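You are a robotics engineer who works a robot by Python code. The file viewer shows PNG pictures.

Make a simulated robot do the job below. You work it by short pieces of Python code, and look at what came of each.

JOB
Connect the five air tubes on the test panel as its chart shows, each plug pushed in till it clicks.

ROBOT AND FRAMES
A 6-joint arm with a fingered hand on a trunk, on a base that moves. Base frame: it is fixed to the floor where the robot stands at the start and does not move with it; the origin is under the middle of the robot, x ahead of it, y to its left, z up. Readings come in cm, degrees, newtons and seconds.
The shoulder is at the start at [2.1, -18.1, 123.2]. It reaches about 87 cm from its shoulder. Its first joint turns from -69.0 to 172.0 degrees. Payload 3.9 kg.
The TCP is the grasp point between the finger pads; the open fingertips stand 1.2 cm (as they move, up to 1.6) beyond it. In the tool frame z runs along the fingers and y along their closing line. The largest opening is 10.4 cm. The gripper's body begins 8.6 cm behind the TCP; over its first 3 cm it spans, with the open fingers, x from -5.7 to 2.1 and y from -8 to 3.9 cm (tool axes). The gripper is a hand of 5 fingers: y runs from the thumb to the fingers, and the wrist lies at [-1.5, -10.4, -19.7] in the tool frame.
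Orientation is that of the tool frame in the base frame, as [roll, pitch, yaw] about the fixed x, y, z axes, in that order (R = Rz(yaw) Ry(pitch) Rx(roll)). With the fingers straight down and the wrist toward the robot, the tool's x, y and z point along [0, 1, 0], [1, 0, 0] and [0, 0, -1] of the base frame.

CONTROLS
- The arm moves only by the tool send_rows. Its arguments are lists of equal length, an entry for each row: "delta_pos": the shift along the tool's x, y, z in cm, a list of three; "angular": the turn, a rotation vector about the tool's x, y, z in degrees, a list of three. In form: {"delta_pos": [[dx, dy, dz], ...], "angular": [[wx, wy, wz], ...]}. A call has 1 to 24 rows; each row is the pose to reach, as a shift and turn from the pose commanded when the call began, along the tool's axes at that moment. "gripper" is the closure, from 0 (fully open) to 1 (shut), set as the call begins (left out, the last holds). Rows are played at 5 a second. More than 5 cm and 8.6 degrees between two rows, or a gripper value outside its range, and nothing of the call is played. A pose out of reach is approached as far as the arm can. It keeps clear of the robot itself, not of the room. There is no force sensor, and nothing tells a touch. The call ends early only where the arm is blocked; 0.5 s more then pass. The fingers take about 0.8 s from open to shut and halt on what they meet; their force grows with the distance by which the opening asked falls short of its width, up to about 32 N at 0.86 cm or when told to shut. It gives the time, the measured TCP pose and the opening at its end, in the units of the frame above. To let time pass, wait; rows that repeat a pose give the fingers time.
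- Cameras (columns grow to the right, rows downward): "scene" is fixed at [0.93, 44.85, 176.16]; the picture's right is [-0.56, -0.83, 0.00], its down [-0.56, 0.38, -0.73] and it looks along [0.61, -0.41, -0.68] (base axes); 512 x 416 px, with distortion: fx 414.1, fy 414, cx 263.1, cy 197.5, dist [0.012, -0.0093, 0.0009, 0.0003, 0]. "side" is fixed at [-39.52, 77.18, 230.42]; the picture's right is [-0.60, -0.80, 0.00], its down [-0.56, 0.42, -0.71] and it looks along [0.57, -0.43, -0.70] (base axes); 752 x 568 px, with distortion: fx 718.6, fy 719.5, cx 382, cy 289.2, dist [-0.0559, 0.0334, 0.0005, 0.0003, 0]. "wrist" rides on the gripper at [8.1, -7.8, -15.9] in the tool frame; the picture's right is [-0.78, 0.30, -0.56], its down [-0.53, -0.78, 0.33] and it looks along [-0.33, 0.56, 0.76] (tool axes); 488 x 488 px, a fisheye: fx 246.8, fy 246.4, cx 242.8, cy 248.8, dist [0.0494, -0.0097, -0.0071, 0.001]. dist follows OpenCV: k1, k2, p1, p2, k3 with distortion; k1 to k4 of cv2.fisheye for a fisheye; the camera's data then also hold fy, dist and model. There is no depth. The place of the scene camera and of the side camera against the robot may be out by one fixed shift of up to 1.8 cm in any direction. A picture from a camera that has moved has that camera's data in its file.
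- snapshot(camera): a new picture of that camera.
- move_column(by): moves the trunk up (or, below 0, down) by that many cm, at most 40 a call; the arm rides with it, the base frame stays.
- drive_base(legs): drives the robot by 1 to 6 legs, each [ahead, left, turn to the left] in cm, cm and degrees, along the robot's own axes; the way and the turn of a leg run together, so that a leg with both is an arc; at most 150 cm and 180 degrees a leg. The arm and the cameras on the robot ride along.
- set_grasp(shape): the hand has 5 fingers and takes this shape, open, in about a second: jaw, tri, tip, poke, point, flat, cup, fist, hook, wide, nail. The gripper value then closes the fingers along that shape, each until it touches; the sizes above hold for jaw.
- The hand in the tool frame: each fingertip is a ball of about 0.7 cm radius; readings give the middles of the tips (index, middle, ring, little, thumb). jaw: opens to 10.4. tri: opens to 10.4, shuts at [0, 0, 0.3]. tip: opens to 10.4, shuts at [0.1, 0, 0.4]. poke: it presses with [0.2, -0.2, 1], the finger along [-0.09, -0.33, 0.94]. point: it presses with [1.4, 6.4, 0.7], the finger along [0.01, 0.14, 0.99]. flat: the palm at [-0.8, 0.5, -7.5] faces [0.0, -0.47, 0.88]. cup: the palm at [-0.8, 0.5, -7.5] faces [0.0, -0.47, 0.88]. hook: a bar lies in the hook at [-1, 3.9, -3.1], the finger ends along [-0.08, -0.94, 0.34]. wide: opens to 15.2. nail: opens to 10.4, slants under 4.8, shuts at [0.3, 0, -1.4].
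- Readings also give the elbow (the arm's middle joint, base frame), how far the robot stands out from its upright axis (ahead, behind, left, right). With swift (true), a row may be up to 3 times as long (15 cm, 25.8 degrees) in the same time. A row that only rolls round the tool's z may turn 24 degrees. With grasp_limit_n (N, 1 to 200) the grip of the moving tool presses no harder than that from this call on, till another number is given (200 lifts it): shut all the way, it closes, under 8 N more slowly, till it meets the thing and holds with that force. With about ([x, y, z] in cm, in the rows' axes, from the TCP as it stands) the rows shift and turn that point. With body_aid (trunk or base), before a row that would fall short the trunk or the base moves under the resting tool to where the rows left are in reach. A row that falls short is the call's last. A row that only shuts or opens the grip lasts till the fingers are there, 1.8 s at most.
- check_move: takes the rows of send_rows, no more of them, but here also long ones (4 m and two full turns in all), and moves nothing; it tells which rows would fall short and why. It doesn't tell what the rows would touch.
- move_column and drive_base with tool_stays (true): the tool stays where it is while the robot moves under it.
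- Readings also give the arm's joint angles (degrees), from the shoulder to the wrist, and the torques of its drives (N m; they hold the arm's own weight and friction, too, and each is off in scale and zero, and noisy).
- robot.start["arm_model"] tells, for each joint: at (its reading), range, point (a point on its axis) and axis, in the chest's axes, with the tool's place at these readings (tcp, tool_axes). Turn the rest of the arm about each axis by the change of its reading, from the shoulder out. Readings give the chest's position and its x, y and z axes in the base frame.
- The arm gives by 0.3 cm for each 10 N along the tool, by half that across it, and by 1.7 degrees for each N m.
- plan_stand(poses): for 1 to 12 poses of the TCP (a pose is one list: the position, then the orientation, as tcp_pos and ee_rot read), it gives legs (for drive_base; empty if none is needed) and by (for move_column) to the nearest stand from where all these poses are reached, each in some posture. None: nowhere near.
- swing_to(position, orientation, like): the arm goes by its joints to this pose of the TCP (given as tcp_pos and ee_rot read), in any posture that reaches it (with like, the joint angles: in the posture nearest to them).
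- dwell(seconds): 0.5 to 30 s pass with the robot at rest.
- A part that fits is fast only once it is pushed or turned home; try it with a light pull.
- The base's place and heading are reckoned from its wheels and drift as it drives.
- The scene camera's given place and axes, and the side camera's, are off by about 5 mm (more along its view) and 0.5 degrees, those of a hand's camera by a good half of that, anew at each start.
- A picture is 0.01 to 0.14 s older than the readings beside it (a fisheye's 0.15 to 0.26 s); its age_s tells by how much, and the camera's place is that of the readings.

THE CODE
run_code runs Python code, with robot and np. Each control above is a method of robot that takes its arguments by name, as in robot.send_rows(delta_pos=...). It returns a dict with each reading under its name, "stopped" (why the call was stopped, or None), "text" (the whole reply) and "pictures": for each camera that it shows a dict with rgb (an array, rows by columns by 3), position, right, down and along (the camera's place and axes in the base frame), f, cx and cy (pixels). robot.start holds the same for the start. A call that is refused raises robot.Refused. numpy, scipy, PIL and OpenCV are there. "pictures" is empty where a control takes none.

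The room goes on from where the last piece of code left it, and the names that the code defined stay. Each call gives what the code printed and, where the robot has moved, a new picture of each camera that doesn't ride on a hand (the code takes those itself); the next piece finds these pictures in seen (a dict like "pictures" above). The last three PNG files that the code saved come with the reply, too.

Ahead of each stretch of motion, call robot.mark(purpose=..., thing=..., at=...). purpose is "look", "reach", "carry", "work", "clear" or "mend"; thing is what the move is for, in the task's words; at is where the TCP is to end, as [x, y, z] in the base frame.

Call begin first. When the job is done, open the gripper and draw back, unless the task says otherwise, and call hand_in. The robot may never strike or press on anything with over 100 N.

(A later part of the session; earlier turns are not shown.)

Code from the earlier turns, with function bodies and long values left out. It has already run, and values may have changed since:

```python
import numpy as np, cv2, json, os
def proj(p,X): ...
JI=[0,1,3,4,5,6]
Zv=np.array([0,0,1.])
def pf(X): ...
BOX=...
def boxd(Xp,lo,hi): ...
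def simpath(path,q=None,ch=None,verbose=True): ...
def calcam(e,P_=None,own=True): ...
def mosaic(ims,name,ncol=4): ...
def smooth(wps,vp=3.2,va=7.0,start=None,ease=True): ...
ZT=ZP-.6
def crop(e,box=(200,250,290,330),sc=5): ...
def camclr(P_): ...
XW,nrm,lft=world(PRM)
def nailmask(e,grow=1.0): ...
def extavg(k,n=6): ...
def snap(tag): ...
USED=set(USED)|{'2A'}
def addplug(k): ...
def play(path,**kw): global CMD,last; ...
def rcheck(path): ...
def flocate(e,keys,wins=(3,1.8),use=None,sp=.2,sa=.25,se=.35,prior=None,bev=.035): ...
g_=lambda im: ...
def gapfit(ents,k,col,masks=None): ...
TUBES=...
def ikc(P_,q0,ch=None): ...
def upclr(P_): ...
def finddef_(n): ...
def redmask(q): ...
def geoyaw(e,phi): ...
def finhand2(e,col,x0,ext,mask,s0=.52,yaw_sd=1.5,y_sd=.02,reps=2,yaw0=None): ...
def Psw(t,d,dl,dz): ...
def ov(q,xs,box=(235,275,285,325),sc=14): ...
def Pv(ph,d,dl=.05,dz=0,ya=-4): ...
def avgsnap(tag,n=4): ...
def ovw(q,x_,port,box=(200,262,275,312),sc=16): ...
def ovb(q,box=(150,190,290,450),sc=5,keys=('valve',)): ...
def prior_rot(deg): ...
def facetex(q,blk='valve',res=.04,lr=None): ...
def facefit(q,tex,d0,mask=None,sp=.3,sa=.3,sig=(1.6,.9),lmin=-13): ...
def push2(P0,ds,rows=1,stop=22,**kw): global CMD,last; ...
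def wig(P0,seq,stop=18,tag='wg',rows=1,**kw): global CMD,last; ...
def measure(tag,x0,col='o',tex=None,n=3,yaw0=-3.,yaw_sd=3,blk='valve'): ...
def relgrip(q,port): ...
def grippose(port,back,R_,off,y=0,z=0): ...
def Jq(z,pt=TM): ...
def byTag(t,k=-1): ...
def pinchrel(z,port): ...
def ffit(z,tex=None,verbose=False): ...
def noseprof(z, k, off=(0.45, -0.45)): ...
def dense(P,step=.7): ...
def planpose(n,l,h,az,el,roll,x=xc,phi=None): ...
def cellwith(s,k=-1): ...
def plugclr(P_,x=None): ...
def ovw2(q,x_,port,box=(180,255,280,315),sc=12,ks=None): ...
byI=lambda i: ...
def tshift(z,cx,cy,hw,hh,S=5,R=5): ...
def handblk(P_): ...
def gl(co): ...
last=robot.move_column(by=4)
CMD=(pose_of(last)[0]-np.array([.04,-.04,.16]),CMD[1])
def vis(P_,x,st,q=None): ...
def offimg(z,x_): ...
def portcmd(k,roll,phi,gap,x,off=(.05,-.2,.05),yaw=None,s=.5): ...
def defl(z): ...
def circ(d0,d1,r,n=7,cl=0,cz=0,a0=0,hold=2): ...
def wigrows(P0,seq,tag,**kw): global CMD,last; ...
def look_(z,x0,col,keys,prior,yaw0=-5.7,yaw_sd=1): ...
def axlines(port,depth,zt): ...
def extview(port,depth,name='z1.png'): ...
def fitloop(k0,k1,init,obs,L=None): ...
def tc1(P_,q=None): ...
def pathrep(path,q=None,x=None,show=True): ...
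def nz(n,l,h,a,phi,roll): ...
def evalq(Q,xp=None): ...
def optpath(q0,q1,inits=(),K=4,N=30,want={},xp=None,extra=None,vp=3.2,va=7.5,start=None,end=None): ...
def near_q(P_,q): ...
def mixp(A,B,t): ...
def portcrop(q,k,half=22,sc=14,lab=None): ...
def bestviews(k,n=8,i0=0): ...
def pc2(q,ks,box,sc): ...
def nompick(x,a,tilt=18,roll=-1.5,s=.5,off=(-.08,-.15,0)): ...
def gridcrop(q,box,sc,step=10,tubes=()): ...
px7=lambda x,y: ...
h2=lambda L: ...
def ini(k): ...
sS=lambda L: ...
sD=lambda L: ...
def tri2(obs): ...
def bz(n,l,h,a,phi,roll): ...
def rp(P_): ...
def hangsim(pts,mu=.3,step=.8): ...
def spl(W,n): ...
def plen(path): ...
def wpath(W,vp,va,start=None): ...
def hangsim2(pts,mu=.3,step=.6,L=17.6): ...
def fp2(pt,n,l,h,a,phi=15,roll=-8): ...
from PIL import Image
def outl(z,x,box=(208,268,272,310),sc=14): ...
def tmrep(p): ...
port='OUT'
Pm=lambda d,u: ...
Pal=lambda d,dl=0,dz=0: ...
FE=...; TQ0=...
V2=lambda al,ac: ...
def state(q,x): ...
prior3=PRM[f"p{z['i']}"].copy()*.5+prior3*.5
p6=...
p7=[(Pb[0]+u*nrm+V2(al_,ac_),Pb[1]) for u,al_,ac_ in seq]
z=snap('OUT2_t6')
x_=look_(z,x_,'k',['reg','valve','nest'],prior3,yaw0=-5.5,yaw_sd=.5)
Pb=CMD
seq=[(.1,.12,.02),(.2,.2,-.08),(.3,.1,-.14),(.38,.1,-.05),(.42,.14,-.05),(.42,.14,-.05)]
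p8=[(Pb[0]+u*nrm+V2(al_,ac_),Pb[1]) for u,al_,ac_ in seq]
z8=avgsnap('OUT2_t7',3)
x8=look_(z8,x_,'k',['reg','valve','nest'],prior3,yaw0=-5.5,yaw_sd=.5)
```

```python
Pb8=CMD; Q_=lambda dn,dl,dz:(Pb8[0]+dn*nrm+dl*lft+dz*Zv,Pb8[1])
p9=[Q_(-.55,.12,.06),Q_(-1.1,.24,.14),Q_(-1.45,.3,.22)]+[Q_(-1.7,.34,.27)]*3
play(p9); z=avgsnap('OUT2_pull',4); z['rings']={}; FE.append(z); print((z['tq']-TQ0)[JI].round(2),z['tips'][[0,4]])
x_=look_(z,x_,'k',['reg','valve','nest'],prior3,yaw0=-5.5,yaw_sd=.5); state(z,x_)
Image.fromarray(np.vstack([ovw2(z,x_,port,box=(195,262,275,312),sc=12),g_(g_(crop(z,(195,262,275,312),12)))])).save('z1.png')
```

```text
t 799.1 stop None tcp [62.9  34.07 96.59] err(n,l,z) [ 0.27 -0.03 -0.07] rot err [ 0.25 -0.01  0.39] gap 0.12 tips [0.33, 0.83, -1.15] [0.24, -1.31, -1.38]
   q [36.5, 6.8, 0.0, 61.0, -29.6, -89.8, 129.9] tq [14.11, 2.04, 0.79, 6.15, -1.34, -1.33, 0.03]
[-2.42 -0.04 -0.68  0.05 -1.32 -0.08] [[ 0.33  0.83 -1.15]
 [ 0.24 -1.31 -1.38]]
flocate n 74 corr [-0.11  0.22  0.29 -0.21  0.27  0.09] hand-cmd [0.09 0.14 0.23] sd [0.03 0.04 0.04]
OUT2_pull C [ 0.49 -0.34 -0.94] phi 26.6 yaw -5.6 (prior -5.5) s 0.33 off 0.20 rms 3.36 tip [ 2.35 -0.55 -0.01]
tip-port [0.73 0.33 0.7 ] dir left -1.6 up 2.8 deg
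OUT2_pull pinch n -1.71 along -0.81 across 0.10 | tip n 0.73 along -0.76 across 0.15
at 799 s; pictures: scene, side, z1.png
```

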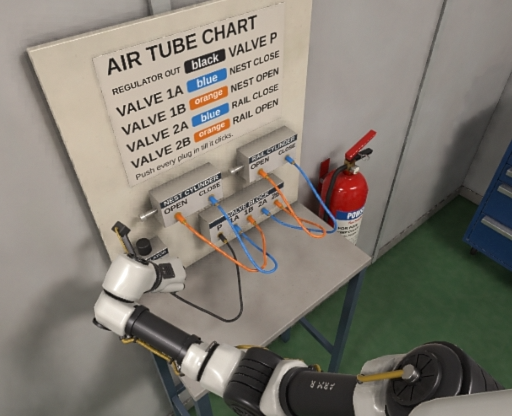

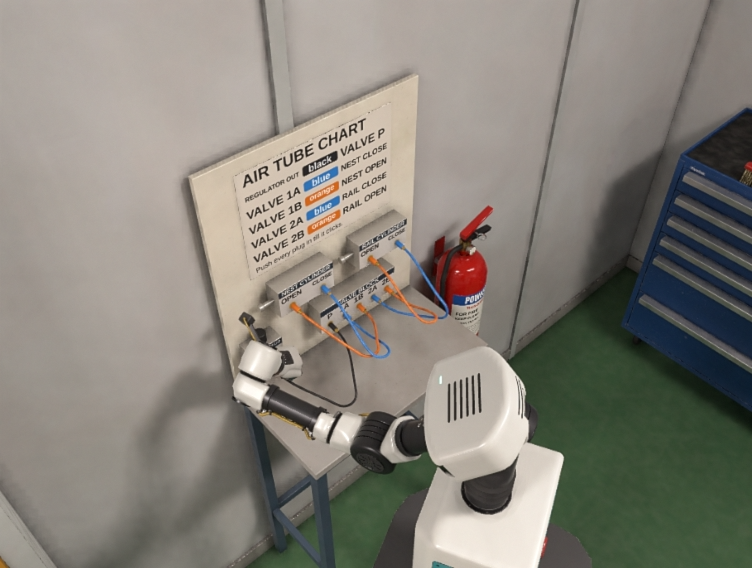

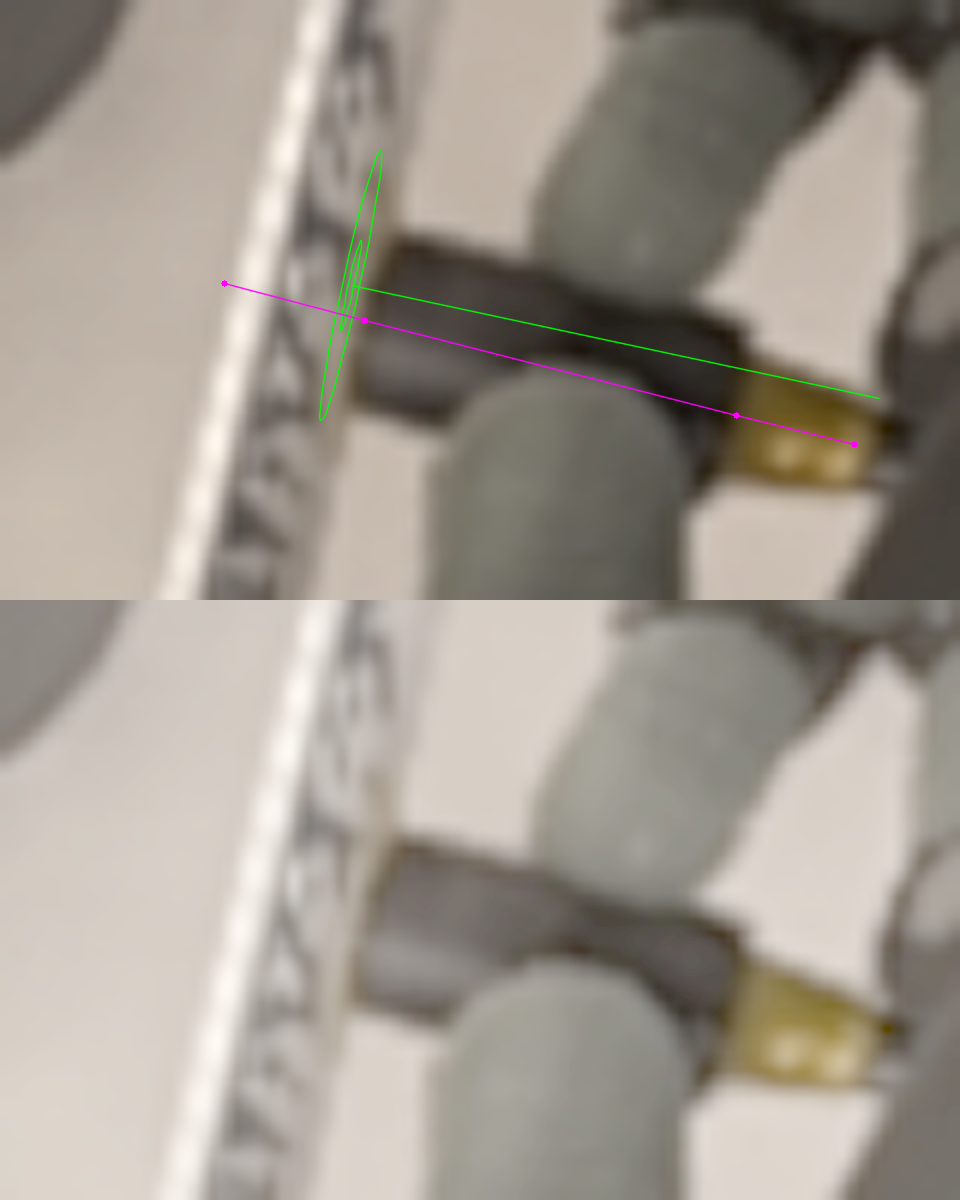

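```python
USED.add('OUT'); addplug('OUT')
Pu=Q_(-1.1,.24,.16); w1=(Pu[0]-2.6*Pu[1][:,2]-.6*nrm,Pu[1])
pth=smooth([w1],1.2,7,start=Pu,ease=False)+[w1]*2; print([handblk(p) for p in pth],[camclr(p) for p in pth[:2]])
robot.mark(purpose='clear',thing='black plug in port REGULATOR OUT',at=[float(v) for v in w1[0]])
play([Pu,Pu]); play([Pu],gripper=.74,grasp_limit_n=200); play(pth)
e=avgsnap('OUT_after',8); e['rings']={}; flocate(e,['reg','valve','nest'],prior=prior3,sp=.3,wins=(4,2.5,1.8))
ims=gapfit([e],'OUT','k',{e['tag']:nailmask(e)})
for k,c in (('P','k'),('1A','b'),('1B','o'),('NO','o')): gapfit([e],k,c)
print({k:noseprof(e,k) for k in ('OUT','P','1A','NO')})
Image.fromarray(np.hstack([portcrop(e,'OUT'),portcrop(e,'P'),portcrop(e,'NO')])).save('z1.png'); Image.fromarray(e['rgb']).resize((976,976),Image.LANCZOS).save('w.png')
```

```text
[(0.5, 'plugOUT'), (1.1, 'reg'), (1.8, 'reg'), (1.8, 'reg'), (1.8, 'reg')] [('panel', np.float64(4.49)), ('panel', np.float64(5.12))]
t 800.0 stop None tcp [62.84 34.11 96.57] err(n,l,z) [-0.39  0.12  0.02] rot err [0.01 0.23 0.25] gap 0.05 tips [0.33, 0.83, -1.15] [0.24, -1.31, -1.38]
   q [37.3, 7.0, 0.0, 59.1, -29.5, -89.1, 130.2] tq [17.47, 5.67, 0.8, 6.76, -1.67, 0.64, 0.24]
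t 801.3 stop None tcp [63.08 33.99 96.6 ] err(n,l,z) [-0.16 -0.03  0.05] rot err [0.03 0.32 0.15] gap 2.83 tips [0.28, 2.04, -1.42] [0.18, -2.23, -1.47]
   q [37.4, 7.0, 0.0, 58.9, -29.5, -89.0, 130.3] tq [17.21, 2.55, 0.92, 6.54, -1.34, 0.08, 0.12]
t 802.4 stop None tcp [61.3  33.34 98.69] err(n,l,z) [-0.11 -0.17 -0.09] rot err [0.03 0.32 0.15] gap 2.67 tips [0.28, 2.04, -1.42] [0.2, -2.2, -1.52]
   q [34.5, 7.0, 0.0, 68.4, -29.4, -94.9, 127.4] tq [16.67, 2.06, 0.72, 6.45, -1.34, 0.14, 0.13]
flocate n 91 corr [-0.17  0.06  0.12 -0.04 -0.07  0.18] hand-cmd [-0.24 -0.11  0.03] sd [0.03 0.03 0.04]
OUT gap 0.12 l 0.03 z -0.00 az 0.7 el -2.7 rms 2.51
P gap 0.14 l -0.06 z 0.07 az -4.0 el 3.1 rms 1.35
1A gap 0.12 l -0.04 z 0.07 az 0.3 el 0.8 rms 0.91
1B gap 0.10 l -0.03 z 0.07 az -0.9 el 1.8 rms 1.95
NO gap 0.06 l 0.02 z 0.09 az 0.4 el 2.9 rms 2.90
{'OUT': [-0.4, -0.08, -0.18], 'P': [-0.4, -0.12, -0.1], '1A': [0.14, 0.12, 0.14], 'NO': [-0.08, -0.16, -0.14]}
at 802 s; pictures: scene, side, z1.png, w.png
```

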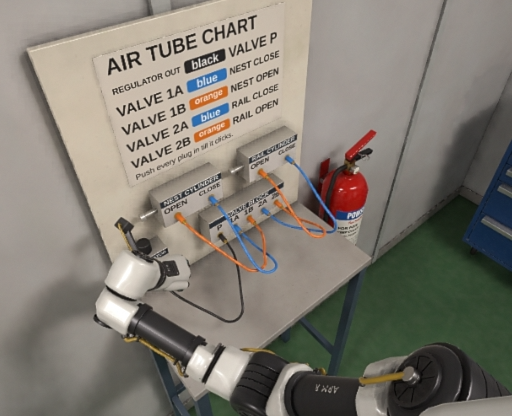

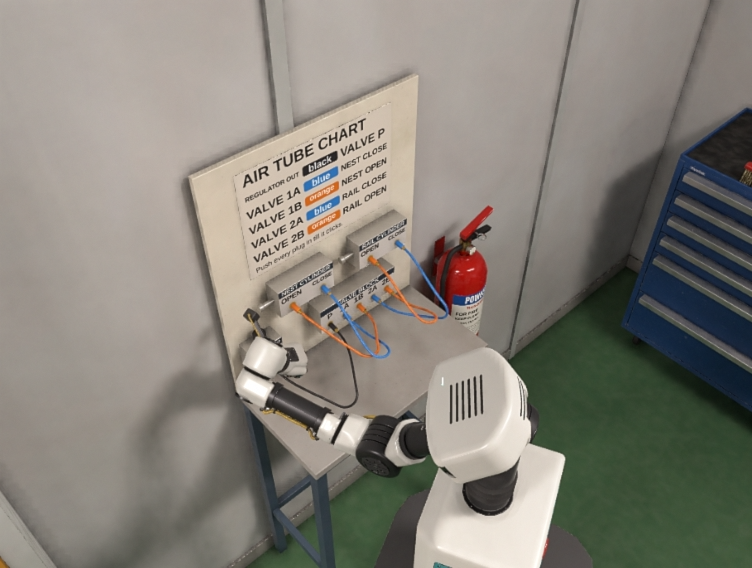

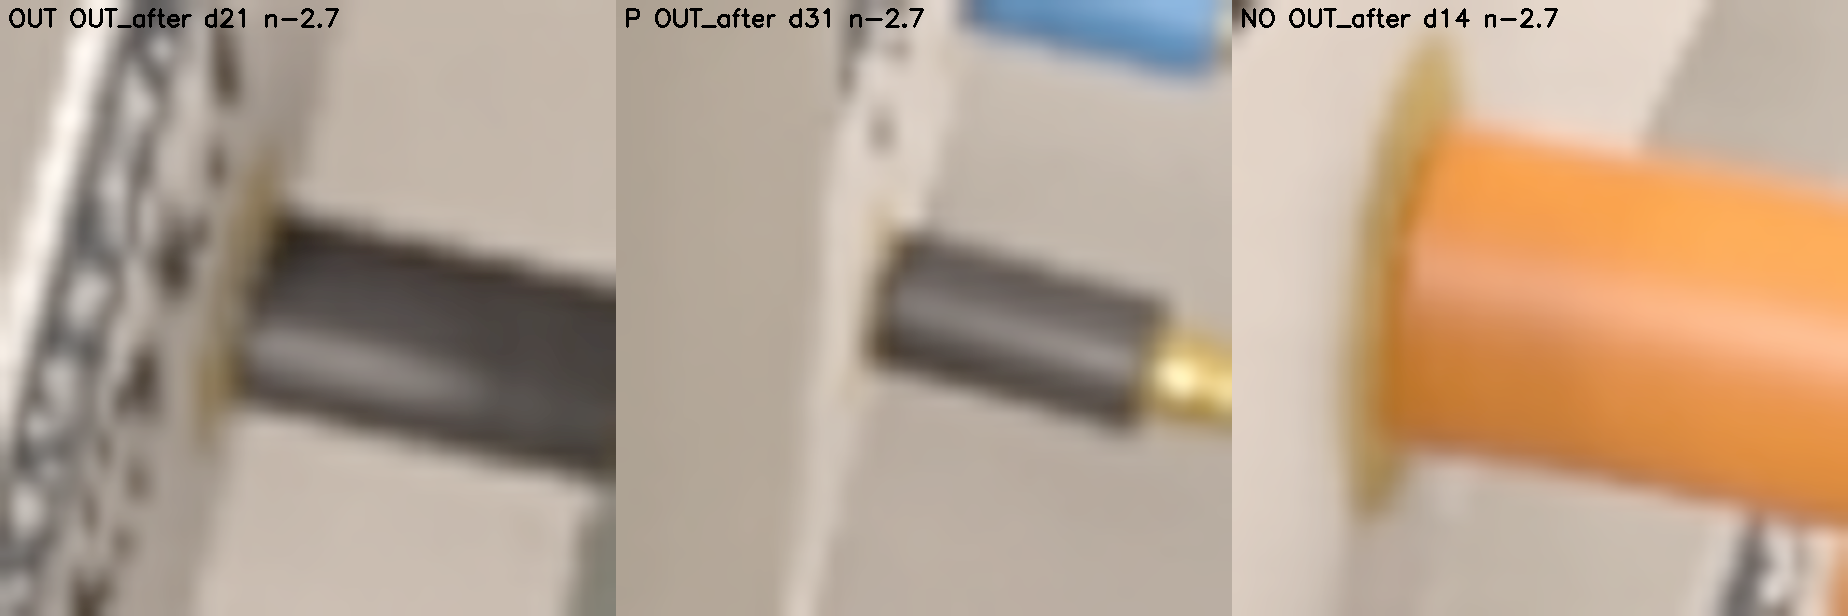

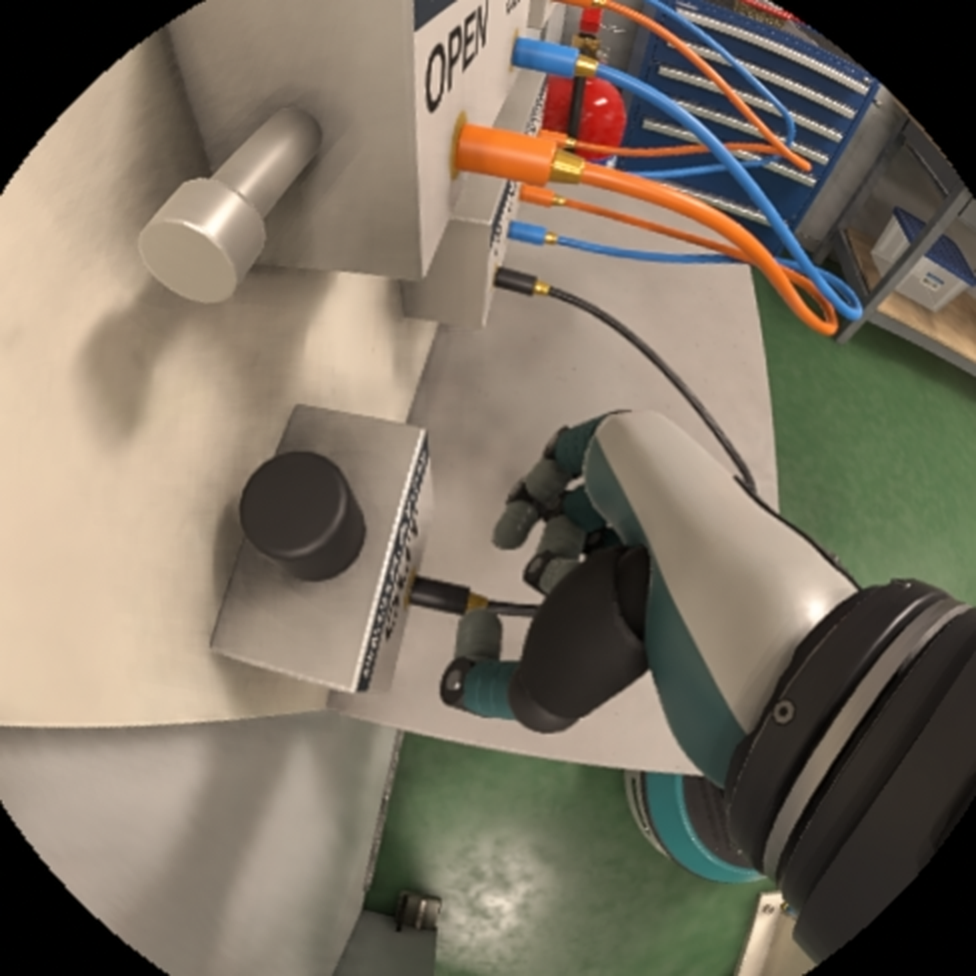

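```python
def ringn(q,k,withplug=True):
    cam=calcam(q); L=q['rgb'].astype(np.float32); Y=(L[...,0]+L[...,1])/2-L[...,2]; Y=Y/(L.sum(2)/3+20)
    v=cam['position']-XW[k]; v-=(v@nrm)*nrm; v/=np.linalg.norm(v); t=np.cross(nrm,v); ns=np.arange(-.5,.501,.02); out=[]
    for sg in (1,-1):
        pr=0
        for r in (.72,.78,.84):
            uv=proj(cam,XW[k]+sg*r*t+ns[:,None]*nrm).astype(np.float32); pr=pr+cv2.remap(Y,uv[None,:,0].copy(),uv[None,:,1].copy(),cv2.INTER_CUBIC)[0]
        w=np.clip(pr-np.median(pr)-.4*(pr.max()-np.median(pr)),0,None); out.append(float(w@ns/w.sum()))
    return np.round(out,3),round(float(np.mean(out)),3)
def rearn(q,k):
    cam=calcam(q); L=q['rgb'].astype(np.float32); Y=(L[...,0]+L[...,1])/2-L[...,2]; v=cam['position']-XW[k]; v-=(v@nrm)*nrm; v/=np.linalg.norm(v); t=np.cross(nrm,v); ns=np.arange(-3.0,-1.9,.01); pr=0
    for o in (-.15,0,.15):
        uv=proj(cam,XW[k]+.55*v+o*t+ns[:,None]*nrm).astype(np.float32); pr=pr+cv2.remap(L.mean(2),uv[None,:,0].copy(),uv[None,:,1].copy(),cv2.INTER_CUBIC)[0]+cv2.remap(Y,uv[None,:,0].copy(),uv[None,:,1].copy(),cv2.INTER_CUBIC)[0]
    g=-np.gradient(cv2.GaussianBlur(pr[None],(15,1),3)[0]); w=np.clip(g-.5*g.max(),0,None); return round(float(w@ns/w.sum()),3)
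for t_,k in (('OUT2b','OUT'),('OUTpre','OUT'),('Ppre2','P')): print('empty',t_,ringn(byTag(t_),k))
for t_,k in (('OUT2_t7','OUT'),('OUT2_pull','OUT'),('OUT_after','OUT'),('P_w4','P'),('P_pull3','P'),('OUT_after','P'),('OUT_fell','P')):
    q=byTag(t_); r_=ringn(q,k); b_=rearn(q,k); print(t_,k,'ring',r_,'rear',b_,'ring-rear %.2f'%(r_[1]-b_))
print('NO',ringn(e,'NO'),'1A',ringn(e,'1A'))
mosaic([g_(crop(e,(192,275,252,320),14)),g_(crop(byTag('P_pull3'),(206,268,266,313),14))],'z1.png',ncol=2)
```

```text
empty OUT2b (array([-0.04, -0.04]), -0.037)
empty OUTpre (array([-0.06, -0.06]), -0.061)
empty Ppre2 (array([0.04, 0.03]), 0.034)
OUT2_t7 OUT ring (array([-0.07, -0.09]), -0.084) rear -2.53 ring-rear 2.45
OUT2_pull OUT ring (array([-0.07, -0.14]), -0.106) rear -2.59 ring-rear 2.48
OUT_after OUT ring (array([-0.05, -0.04]), -0.046) rear -2.587 ring-rear 2.54
P_w4 P ring (array([0.01, 0.02]), 0.015) rear -2.432 ring-rear 2.45
P_pull3 P ring (array([-0.  , -0.02]), -0.009) rear -2.503 ring-rear 2.49
OUT_after P ring (array([-0.01, -0.02]), -0.016) rear -2.556 ring-rear 2.54
OUT_fell P ring (array([0.03, 0.41]), 0.218) rear -2.562 ring-rear 2.78
NO (array([ 0., -0.]), 0.0) 1A (array([0.18, 0.07]), 0.129)
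at 802 s; pictures: z1.png
```

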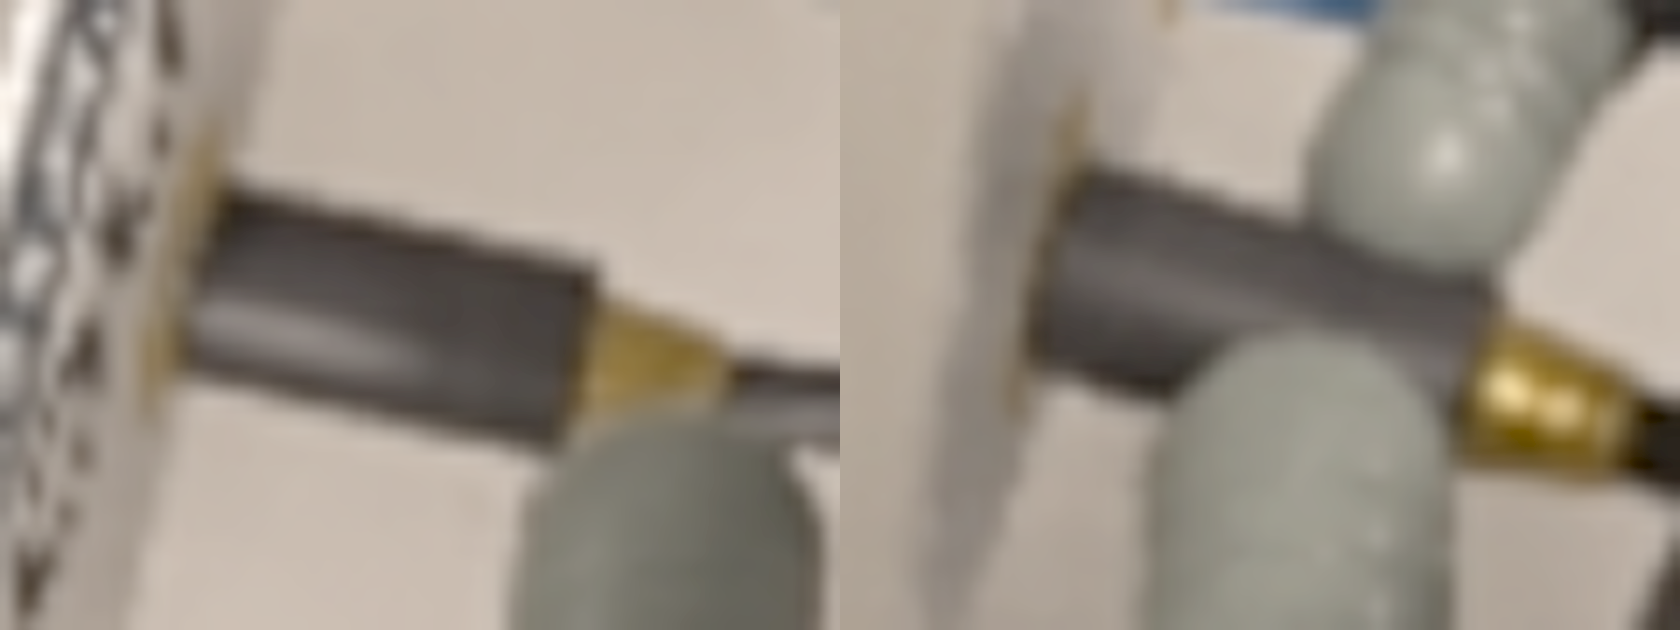

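```python
K_=np.array([[-3.2,18.7,11.3],[-10,18,10.5],[-17.5,14,8],[-21,8,6.5],[-17.5,3,8],[-10,.6,10.3],[-3.2,0,11.3]])
TUBES['k']=np.array([np.interp(np.linspace(0,6,60),range(7),c) for c in K_.T]).T+[0,0,ZT]
best=None
for tg in ((-18,21,25,10,28,8),(-16,21,27,10,28,8),(-18,20,28,25,20,5),(-15,22,28,0,28,10)):
    Pf=planpose(*tg); qf,er=ikc(Pf,last['joint angles']); o,_,_=evalq(qf[None]); print(tg,qf.round(0),round(er,2),{k:round(float(v[0]),1) for k,v in o.items()})
Pf=planpose(-18,20,28,25,20,5)
mid=(CMD[0]-2.5*nrm+4*Zv+.4*lft,CMD[1])
out_=smooth([mid,Pf],3.0,6)+[Pf]*2; rows,qn=pathrep(out_); rcheck(out_)
o,_,_=evalq(rows[:,:6]@np.eye(7)[JI]); print({k:round(float(v.min()),1) for k,v in o.items()})
```

```text
(-18, 21, 25, 10, 28, 8) [ 10.  -9.   0. 120. -49. -93. 105.] 0.0 {'tubeH': 10.4, 'tubeA': 27.5, 'blk': 15.3, 'cam': 27.2, 'bench': 22.7, 'arm': 26.8, 'smin': 8.6, 'marg': 14.2, 'self': 13.5, 'body': -5.7}
(-16, 21, 27, 10, 28, 8) [ 16.  -6.   0. 118. -46. -96. 104.] 0.0 {'tubeH': 9.8, 'tubeA': 27.6, 'blk': 13.5, 'cam': 25.2, 'bench': 24.7, 'arm': 25.6, 'smin': 8.8, 'marg': 17.0, 'self': 13.4, 'body': -2.6}
(-18, 20, 28, 25, 20, 5) [  15.   -0.    0.  126.  -35. -105.   88.] 0.0 {'tubeH': 10.3, 'tubeA': 26.9, 'blk': 14.2, 'cam': 26.0, 'bench': 26.8, 'arm': 25.2, 'smin': 7.2, 'marg': 10.2, 'self': 12.0, 'body': -2.0}
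(-15, 22, 28, 0, 28, 10) [  21.   -9.    0.  111.  -53. -100.  111.] 0.0 {'tubeH': 10.7, 'tubeA': 28.7, 'blk': 13.7, 'cam': 23.6, 'bench': 25.6, 'arm': 25.5, 'smin': 9.8, 'marg': 14.3, 'self': 14.0, 'body': 0.0}
q_end [  15.   -0.  126.  -35. -105.   88.] err 0.00 armclr 12.2 handclr 2.2 smin 7.2 maxstep 10 margin 10
[-3.4 18.5 14.7] [-6.  14.1 11.3] smin 9.9 (2.5, 'k', 25) (2.2, 'reg') cam 6.2 self 15
[-4.6 18.6 16.5] [-5.7 14.2 11.3] smin 10.4 (4.3, 'k', 25) (3.4, 'reg') cam 7.4 self 15
[-6.5 18.8 18.7] [-3.2 15.1 10.9] smin 10.9 (4.3, 'o2', 13) (6.0, 'reg') cam 9.7 self 15
[-8.8 19.  20.6] [ 1.7 16.7 10.2] smin 10.7 (3.8, 'o2', 13) (7.0, 'plugNO') cam 12.8 self 14
[-11.2  19.1  22.4] [ 7.3 18.5  9.1] smin 10.0 (4.5, 'o2', 13) (8.5, 'plugNO') cam 16.1 self 14
[-13.6  19.3  24.2] [13.  20.1  7.9] smin 9.1 (6.2, 'o2', 13) (10.2, 'plugNO') cam 19.4 self 13
[-15.9  19.4  26. ] [18.8 21.6  6.5] smin 8.1 (8.1, 'o2', 12) (12.1, 'plugNO') cam 22.7 self 13
[-17.7  19.5  27.3] [23.1 22.6  5.3] smin 7.4 (9.7, 'o2', 12) (13.6, 'plugNO') cam 25.2 self 12
[-18.3  19.6  27.8] [24.7 23.   4.9] smin 7.2 (10.3, 'o2', 12) (14.2, 'plugNO') cam 26.0 self 12
[-18.3  19.6  27.8] [24.7 23.   4.9] smin 7.2 (10.3, 'o2', 12) (14.2, 'plugNO') cam 26.0 self 12
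[-18.3  19.6  27.8] [24.7 23.   4.9] smin 7.2 (10.3, 'o2', 12) (14.2, 'plugNO') cam 26.0 self 12
check: every row is in reach | fingertips at the last pose, as now bent (base frame): [[46.6, 30.9, 113.5], [43.0, 31.6, 115.7], [41.3, 31.0, 115.3], [40.0, 30.4, 115.2], [44.5, 34.6, 114.0]]
{'tubeH': 2.5, 'tubeA': 13.6, 'blk': 2.0, 'cam': 6.2, 'bench': 13.8, 'arm': 12.2, 'smin': 7.2, 'marg': 10.2, 'self': 12.0, 'body': -2.0}
at 802 s; pictures: scene, side
```

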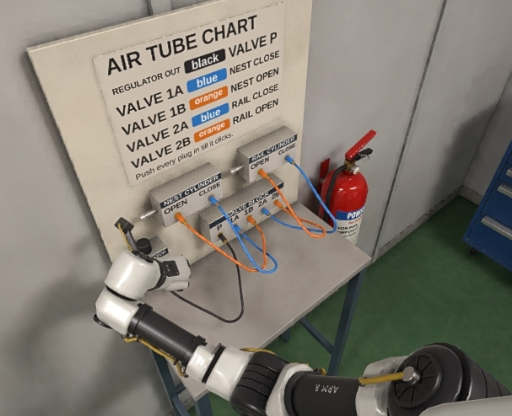

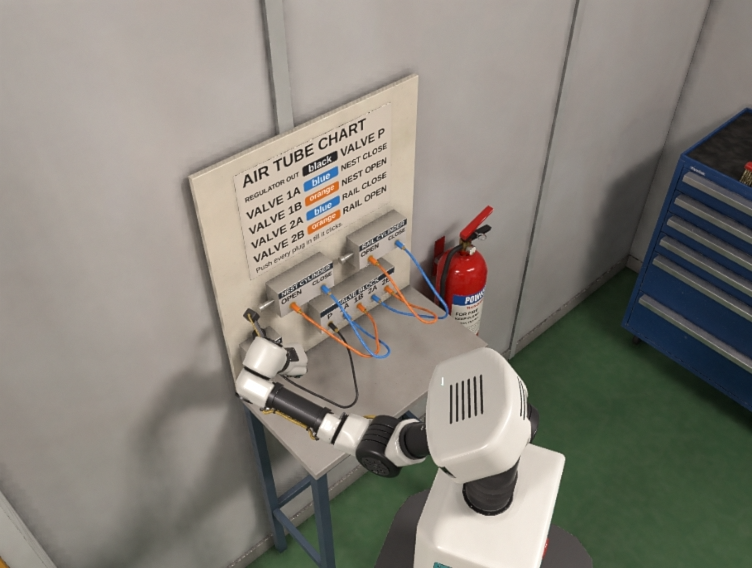

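```python
def openclr(P_):
    X=pf(P_[0]+np.array([[0,6,.3],[0,-6,.3],[0,5.5,-3],[0,-5.5,-3.]])@P_[1].T); T=np.vstack(list(TUBES.values()))
    return float(min(np.linalg.norm(X[:,None]-T[None],axis=2).min()-1.1,min(boxd(X[None],*b).min() for b in BOX.values())-.9))
cand=[]
for n_ in (-12,-15,-18):
  for l_ in (19,22,25):
    for h_ in (22,26,30):
      for az_ in (25,40,55):
        for tl in (20,32):
            Pf=planpose(n_,l_,h_,az_,tl,5); qf,er=ikc(Pf,last['joint angles'])
            if er>.05: continue
            o,_,_=evalq(qf[None]); o={k:float(v[0]) for k,v in o.items()}
            if o['body']>3.5 and o['marg']>10 and o['smin']>5 and o['self']>9: cand.append((round(min(o['tubeH'],o['blk'],openclr(Pf)),1),(n_,l_,h_,az_,tl),round(o['body'],1),qf.round(0)))
cand.sort(key=lambda t:-t[0])
for c in cand[:10]: print(c)
```

```text
(11.1, (-15, 25, 30, 55, 20), 4.2, array([  19.,   12.,    0.,  127.,   -4., -103.,   76.]))
(11.1, (-18, 25, 26, 55, 32), 3.9, array([  0.,  14.,   0., 134.,  -3., -81.,  88.]))
(11.0, (-15, 25, 30, 55, 32), 6.4, array([  9.,  18.,   0., 131.,   2., -88.,  89.]))
(9.6, (-15, 25, 26, 55, 32), 5.6, array([  4.,  17.,   0., 128.,  -0., -80.,  89.]))
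(9.2, (-12, 25, 30, 25, 20), 3.6, array([  27.,   -4.,    0.,  111.,  -39., -101.,   88.]))
(8.6, (-15, 25, 22, 55, 32), 4.6, array([ -0.,  15.,   0., 124.,  -2., -72.,  90.]))
(8.3, (-12, 25, 30, 55, 20), 6.1, array([  22.,   14.,    0.,  122.,   -2., -100.,   77.]))
(8.2, (-12, 25, 30, 55, 32), 7.6, array([ 13.,  20.,   0., 126.,   4., -85.,  89.]))
(8.2, (-18, 22, 22, 55, 20), 6.4, array([ -0.,  18.,   0., 130.,  -2., -87.,  85.]))
(8.2, (-18, 22, 22, 55, 32), 9.9, array([-10.,  25.,   0., 131.,   0., -69.,  98.]))
at 802 s; pictures: none, as the robot has not moved
```

```python
Pf=planpose(-15,25,28,55,30,5); qf,er=ikc(Pf,last['joint angles'])
w1=(CMD[0]-2.0*nrm+2.5*Zv+.8*lft,CMD[1]); q0,_=ikc(w1,last['joint angles'])
body=optpath(q0,qf,inits=[[]],end=Pf,start=w1,vp=3.0,va=7,want={'tubeH':4.0,'blk':3.5,'body':4})
pa=smooth([w1],1.6,7,ease=False); out_=pa+body+[Pf]*2
rows,qn=simpath(out_); o,_,_=evalq(rows[:,:6]@np.eye(7)[JI]); o={k:round(float(v.min()),1) for k,v in o.items()}; oc=[round(openclr(p),1) for p in out_]; print(o,oc,len(pa))
k0=max(i for i,v in enumerate(oc) if v<3)+1 if min(oc)<3 else 0; print(k0,len(out_))
assert o['body']>3 and o['tubeH']>1.5 and o['smin']>4 and k0<len(out_)-4 and 'every row' in rcheck(out_)
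robot.mark(purpose='clear',thing='test panel with the five air tubes',at=list(map(float,Pf[0])))
if k0>0: play(out_[:k0])
play(out_[k0:],gripper=0.0)
e=avgsnap('final',6); EX=[extavg(k,10) for k in 'SD']
Image.fromarray(e['rgb']).resize((976,976),Image.LANCZOS).save('w.png')
Image.fromarray(crop(EX[0],(90,0,390,340),5)).save('z1.png'); print(last['text'])
```

```text
cost 3.1 {'tubeH': 4.3, 'tubeA': 15.5, 'blk': 3.8, 'cam': 7.8, 'bench': 15.6, 'arm': 14.1, 'smin': 5.7, 'marg': 14.4, 'self': 12.0, 'body': 4.0}
q_end [  8.  17. 130.   0. -87.  87.] err 0.00 armclr 12.5 handclr 2.4 smin 5.7 maxstep 7 margin 14
{'tubeH': 2.6, 'tubeA': 13.9, 'blk': 2.2, 'cam': 6.4, 'bench': 14.0, 'arm': 12.5, 'smin': 5.7, 'marg': 14.4, 'self': 12.0, 'body': 3.9} [2.1, 2.8, 3.5, 3.9, 4.5, 4.6, 4.7, 4.9, 5.1, 5.3, 6.1, 7.3, 8.8, 10.0, 10.4, 10.4, 10.4] 3
2 17
check: every row is in reach | fingertips at the last pose, as now bent (base frame): [[50.2, 36.9, 113.4], [46.6, 35.4, 115.1], [45.4, 34.1, 114.4], [44.6, 33.0, 114.0], [46.5, 39.0, 113.9]]
t 803.2 stop None tcp [ 59.79  33.82 100.38] err(n,l,z) [-0.23 -0.07 -0.07] rot err [-0.07  0.24  0.1 ] gap 2.67 tips [0.28, 2.04, -1.42] [0.2, -2.2, -1.52]
   q [33.4, 6.0, 0.0, 73.7, -30.6, -98.7, 125.7] tq [16.19, 2.56, 0.61, 6.43, -1.26, 0.1, 0.17]
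t 806.9 stop None tcp [ 48.72  38.76 112.63] err(n,l,z) [-0.11 -0.1   0.06] rot err [-0.14 -0.04 -0.01] gap 9.17 tips [0.08, 5.82, 0.17] [-0.02, -5.9, 0.2]
   q [8.1, 15.4, 0.0, 130.0, -0.8, -87.0, 86.3] tq [9.46, 3.74, 0.96, 5.45, -0.93, 0.81, 0.06]
clock: 806.9
tcp_pos: [48.72, 38.76, 112.63]
ee_rot: [-170.8, -47.3, 53.2]
finger_gap: 9.17
shape: nail
fingertips: [[0.08, 5.82, 0.17], [-0.84, -0.36, -4.67], [-2.41, -0.67, -5.51], [-3.71, -0.76, -6.21], [-0.02, -5.9, 0.2]]
joint angles: [8.1, 15.4, 0.0, 130.0, -0.8, -87.0, 86.3]
joint torques: [9.46, 3.74, 0.96, 5.45, -0.93, 0.81, 0.06]
elbow: [13.11, 19.46, 104.44]
joints allow a turn about the tool's z of: [30.0, -80.0]
trunk travel left (down, up): [-45.7, 0.0]
robot x, y, heading: [-8.18, 36.96, 32.6]
stands out: [52.8, 32.5, 28.4, 37.2]
chest position: [-10.57, 35.58, 135.32]
chest axes: [[0.8439, 0.5365, -0.0003], [-0.5365, 0.8439, 0.0026], [0.0016, -0.002, 1.0]]
at 808 s; pictures: scene, side, w.png, z1.png
```

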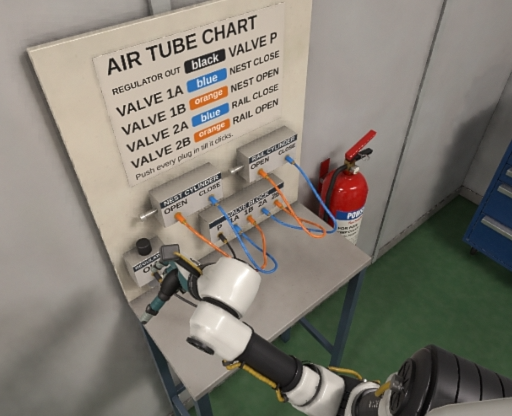

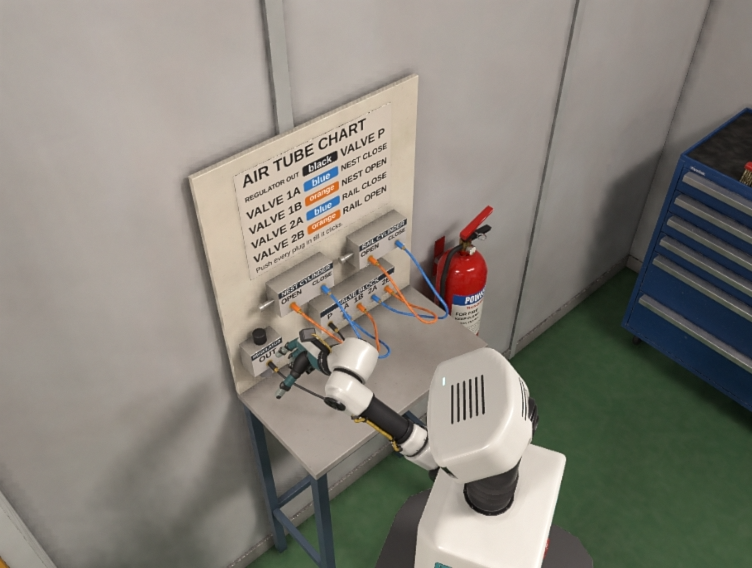

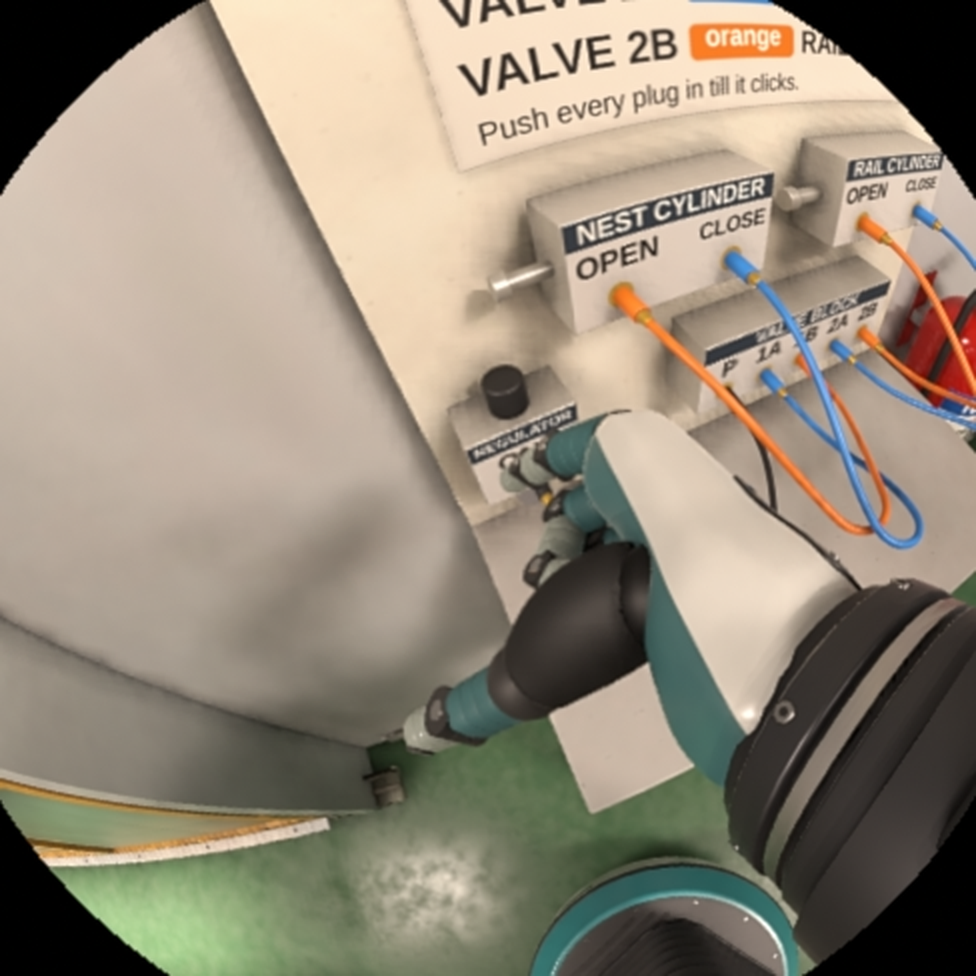

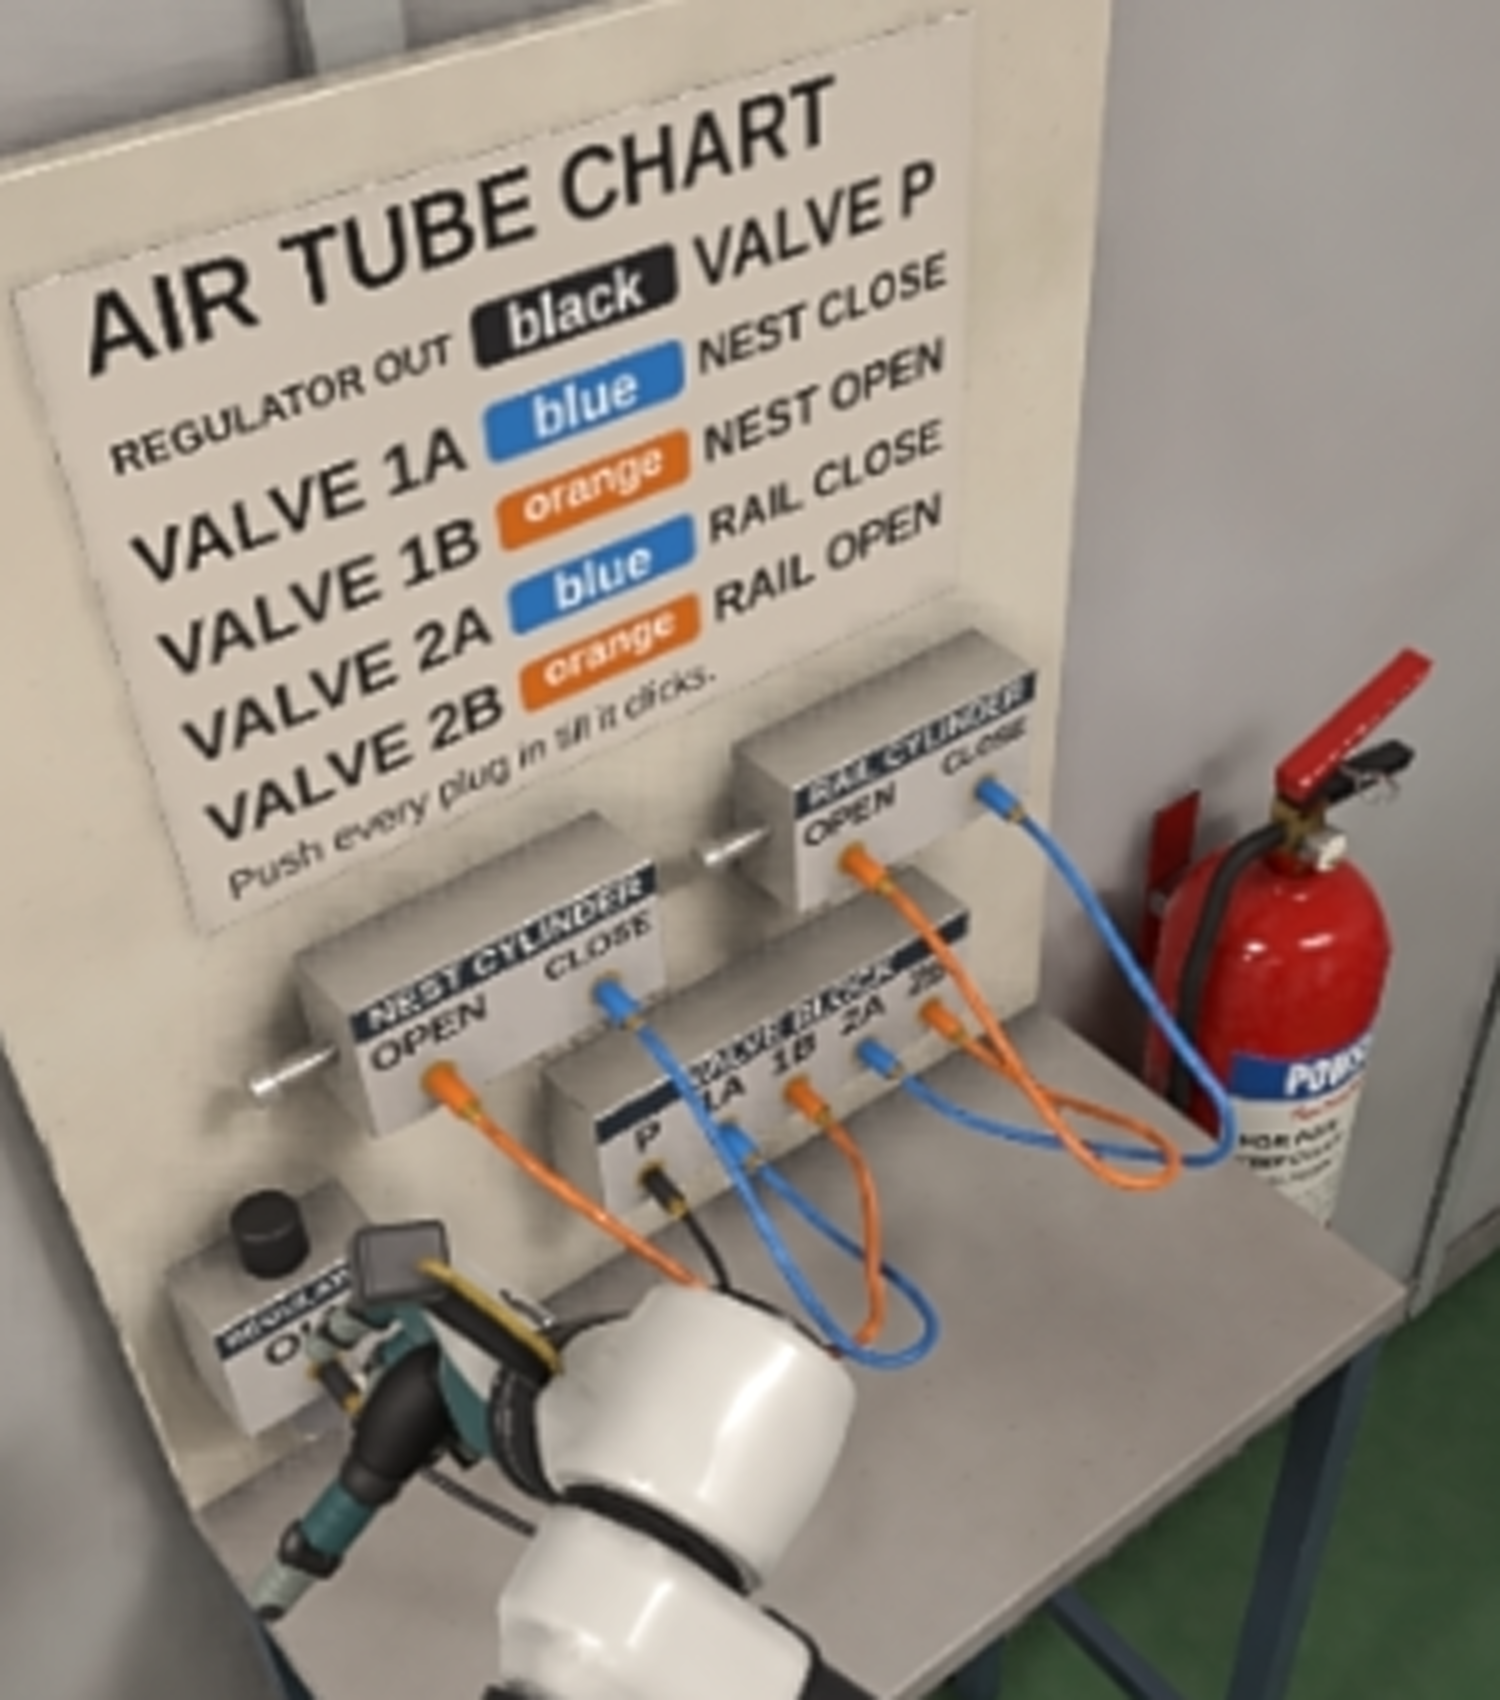

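```python
e['rings']={}; flocate(e,['reg','valve','nest'],prior=[0,0,0,0,0,0],sp=.3,wins=(4,2.5,1.8))
COLS={'OUT':'k','P':'k','1A':'b','1B':'o','2A':'b','2B':'o','NO':'o','NC':'b','RO':'o','RC':'b'}
print('final wrist + fixed cameras')
for k in ('NO','NC','RO','RC','1A','2A','2B'): gapfit([e]+EX,k,COLS[k])
for k in ('P','1B'): gapfit(EX,k,COLS[k])
gapfit(EX[1:],'OUT','k')
print('side-on views from the last insertion')
for k in ('2A','2B'): gapfit([byTag('OUT2b')],k,COLS[k])
for k in ('RO','RC','NC'): gapfit([byTag('Ppre2')],k,COLS[k])
s0=np.array(robot.start['pictures']['side']['rgb'],np.uint8); s1=EX[1]['rgb'].astype(np.uint8)
Image.fromarray(np.hstack([s0,s1])).save('z1.png')
Image.fromarray(np.hstack([portcrop(EX[1],'OUT',half=16,sc=18),portcrop(EX[1],'P',half=16,sc=18),portcrop(EX[1],'2A',half=16,sc=18)])).save('z2.png')
```

```text
flocate n 26 corr [-0.09 -0.09 -0.13  0.11  0.02 -0.11] hand-cmd [-0.22 -0.16 -0.07] sd [0.26 0.14 0.17]
final wrist + fixed cameras
NO gap 0.00 l -0.00 z 0.01 az 1.5 el 3.0 rms 0.85
NC gap 0.25 l -0.00 z -0.00 az -5.9 el 1.5 rms 0.84
RO gap 0.13 l -0.02 z 0.05 az -1.5 el 4.1 rms 0.79
RC gap 0.29 l 0.00 z 0.01 az -5.0 el 2.3 rms 0.66
1A gap 0.25 l -0.00 z -0.00 az -2.4 el -1.2 rms 1.04
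2A gap 0.30 l -0.02 z 0.02 az 0.2 el -3.4 rms 0.68
2B gap 0.13 l 0.00 z 0.01 az 0.3 el 0.6 rms 0.88
P gap -0.00 l 0.01 z -0.02 az -3.6 el 2.9 rms 1.08
1B gap 0.06 l 0.01 z -0.00 az -4.1 el 2.4 rms 0.55
OUT gap 0.17 l 0.01 z -0.00 az 0.2 el 0.6 rms 1.22
side-on views from the last insertion
2A gap 0.14 l -0.04 z 0.14 az 1.3 el -0.9 rms 2.56
2B gap 0.15 l -0.02 z 0.04 az 0.7 el -0.5 rms 2.44
RO gap 0.03 l 0.00 z 0.26 az -0.2 el 4.8 rms 2.10
RC gap 0.03 l 0.01 z 0.05 az -1.0 el 0.2 rms 1.76
NC gap 0.06 l -0.03 z 0.16 az -7.6 el 5.6 rms 1.12
at 808 s; pictures: z1.png, z2.png
```

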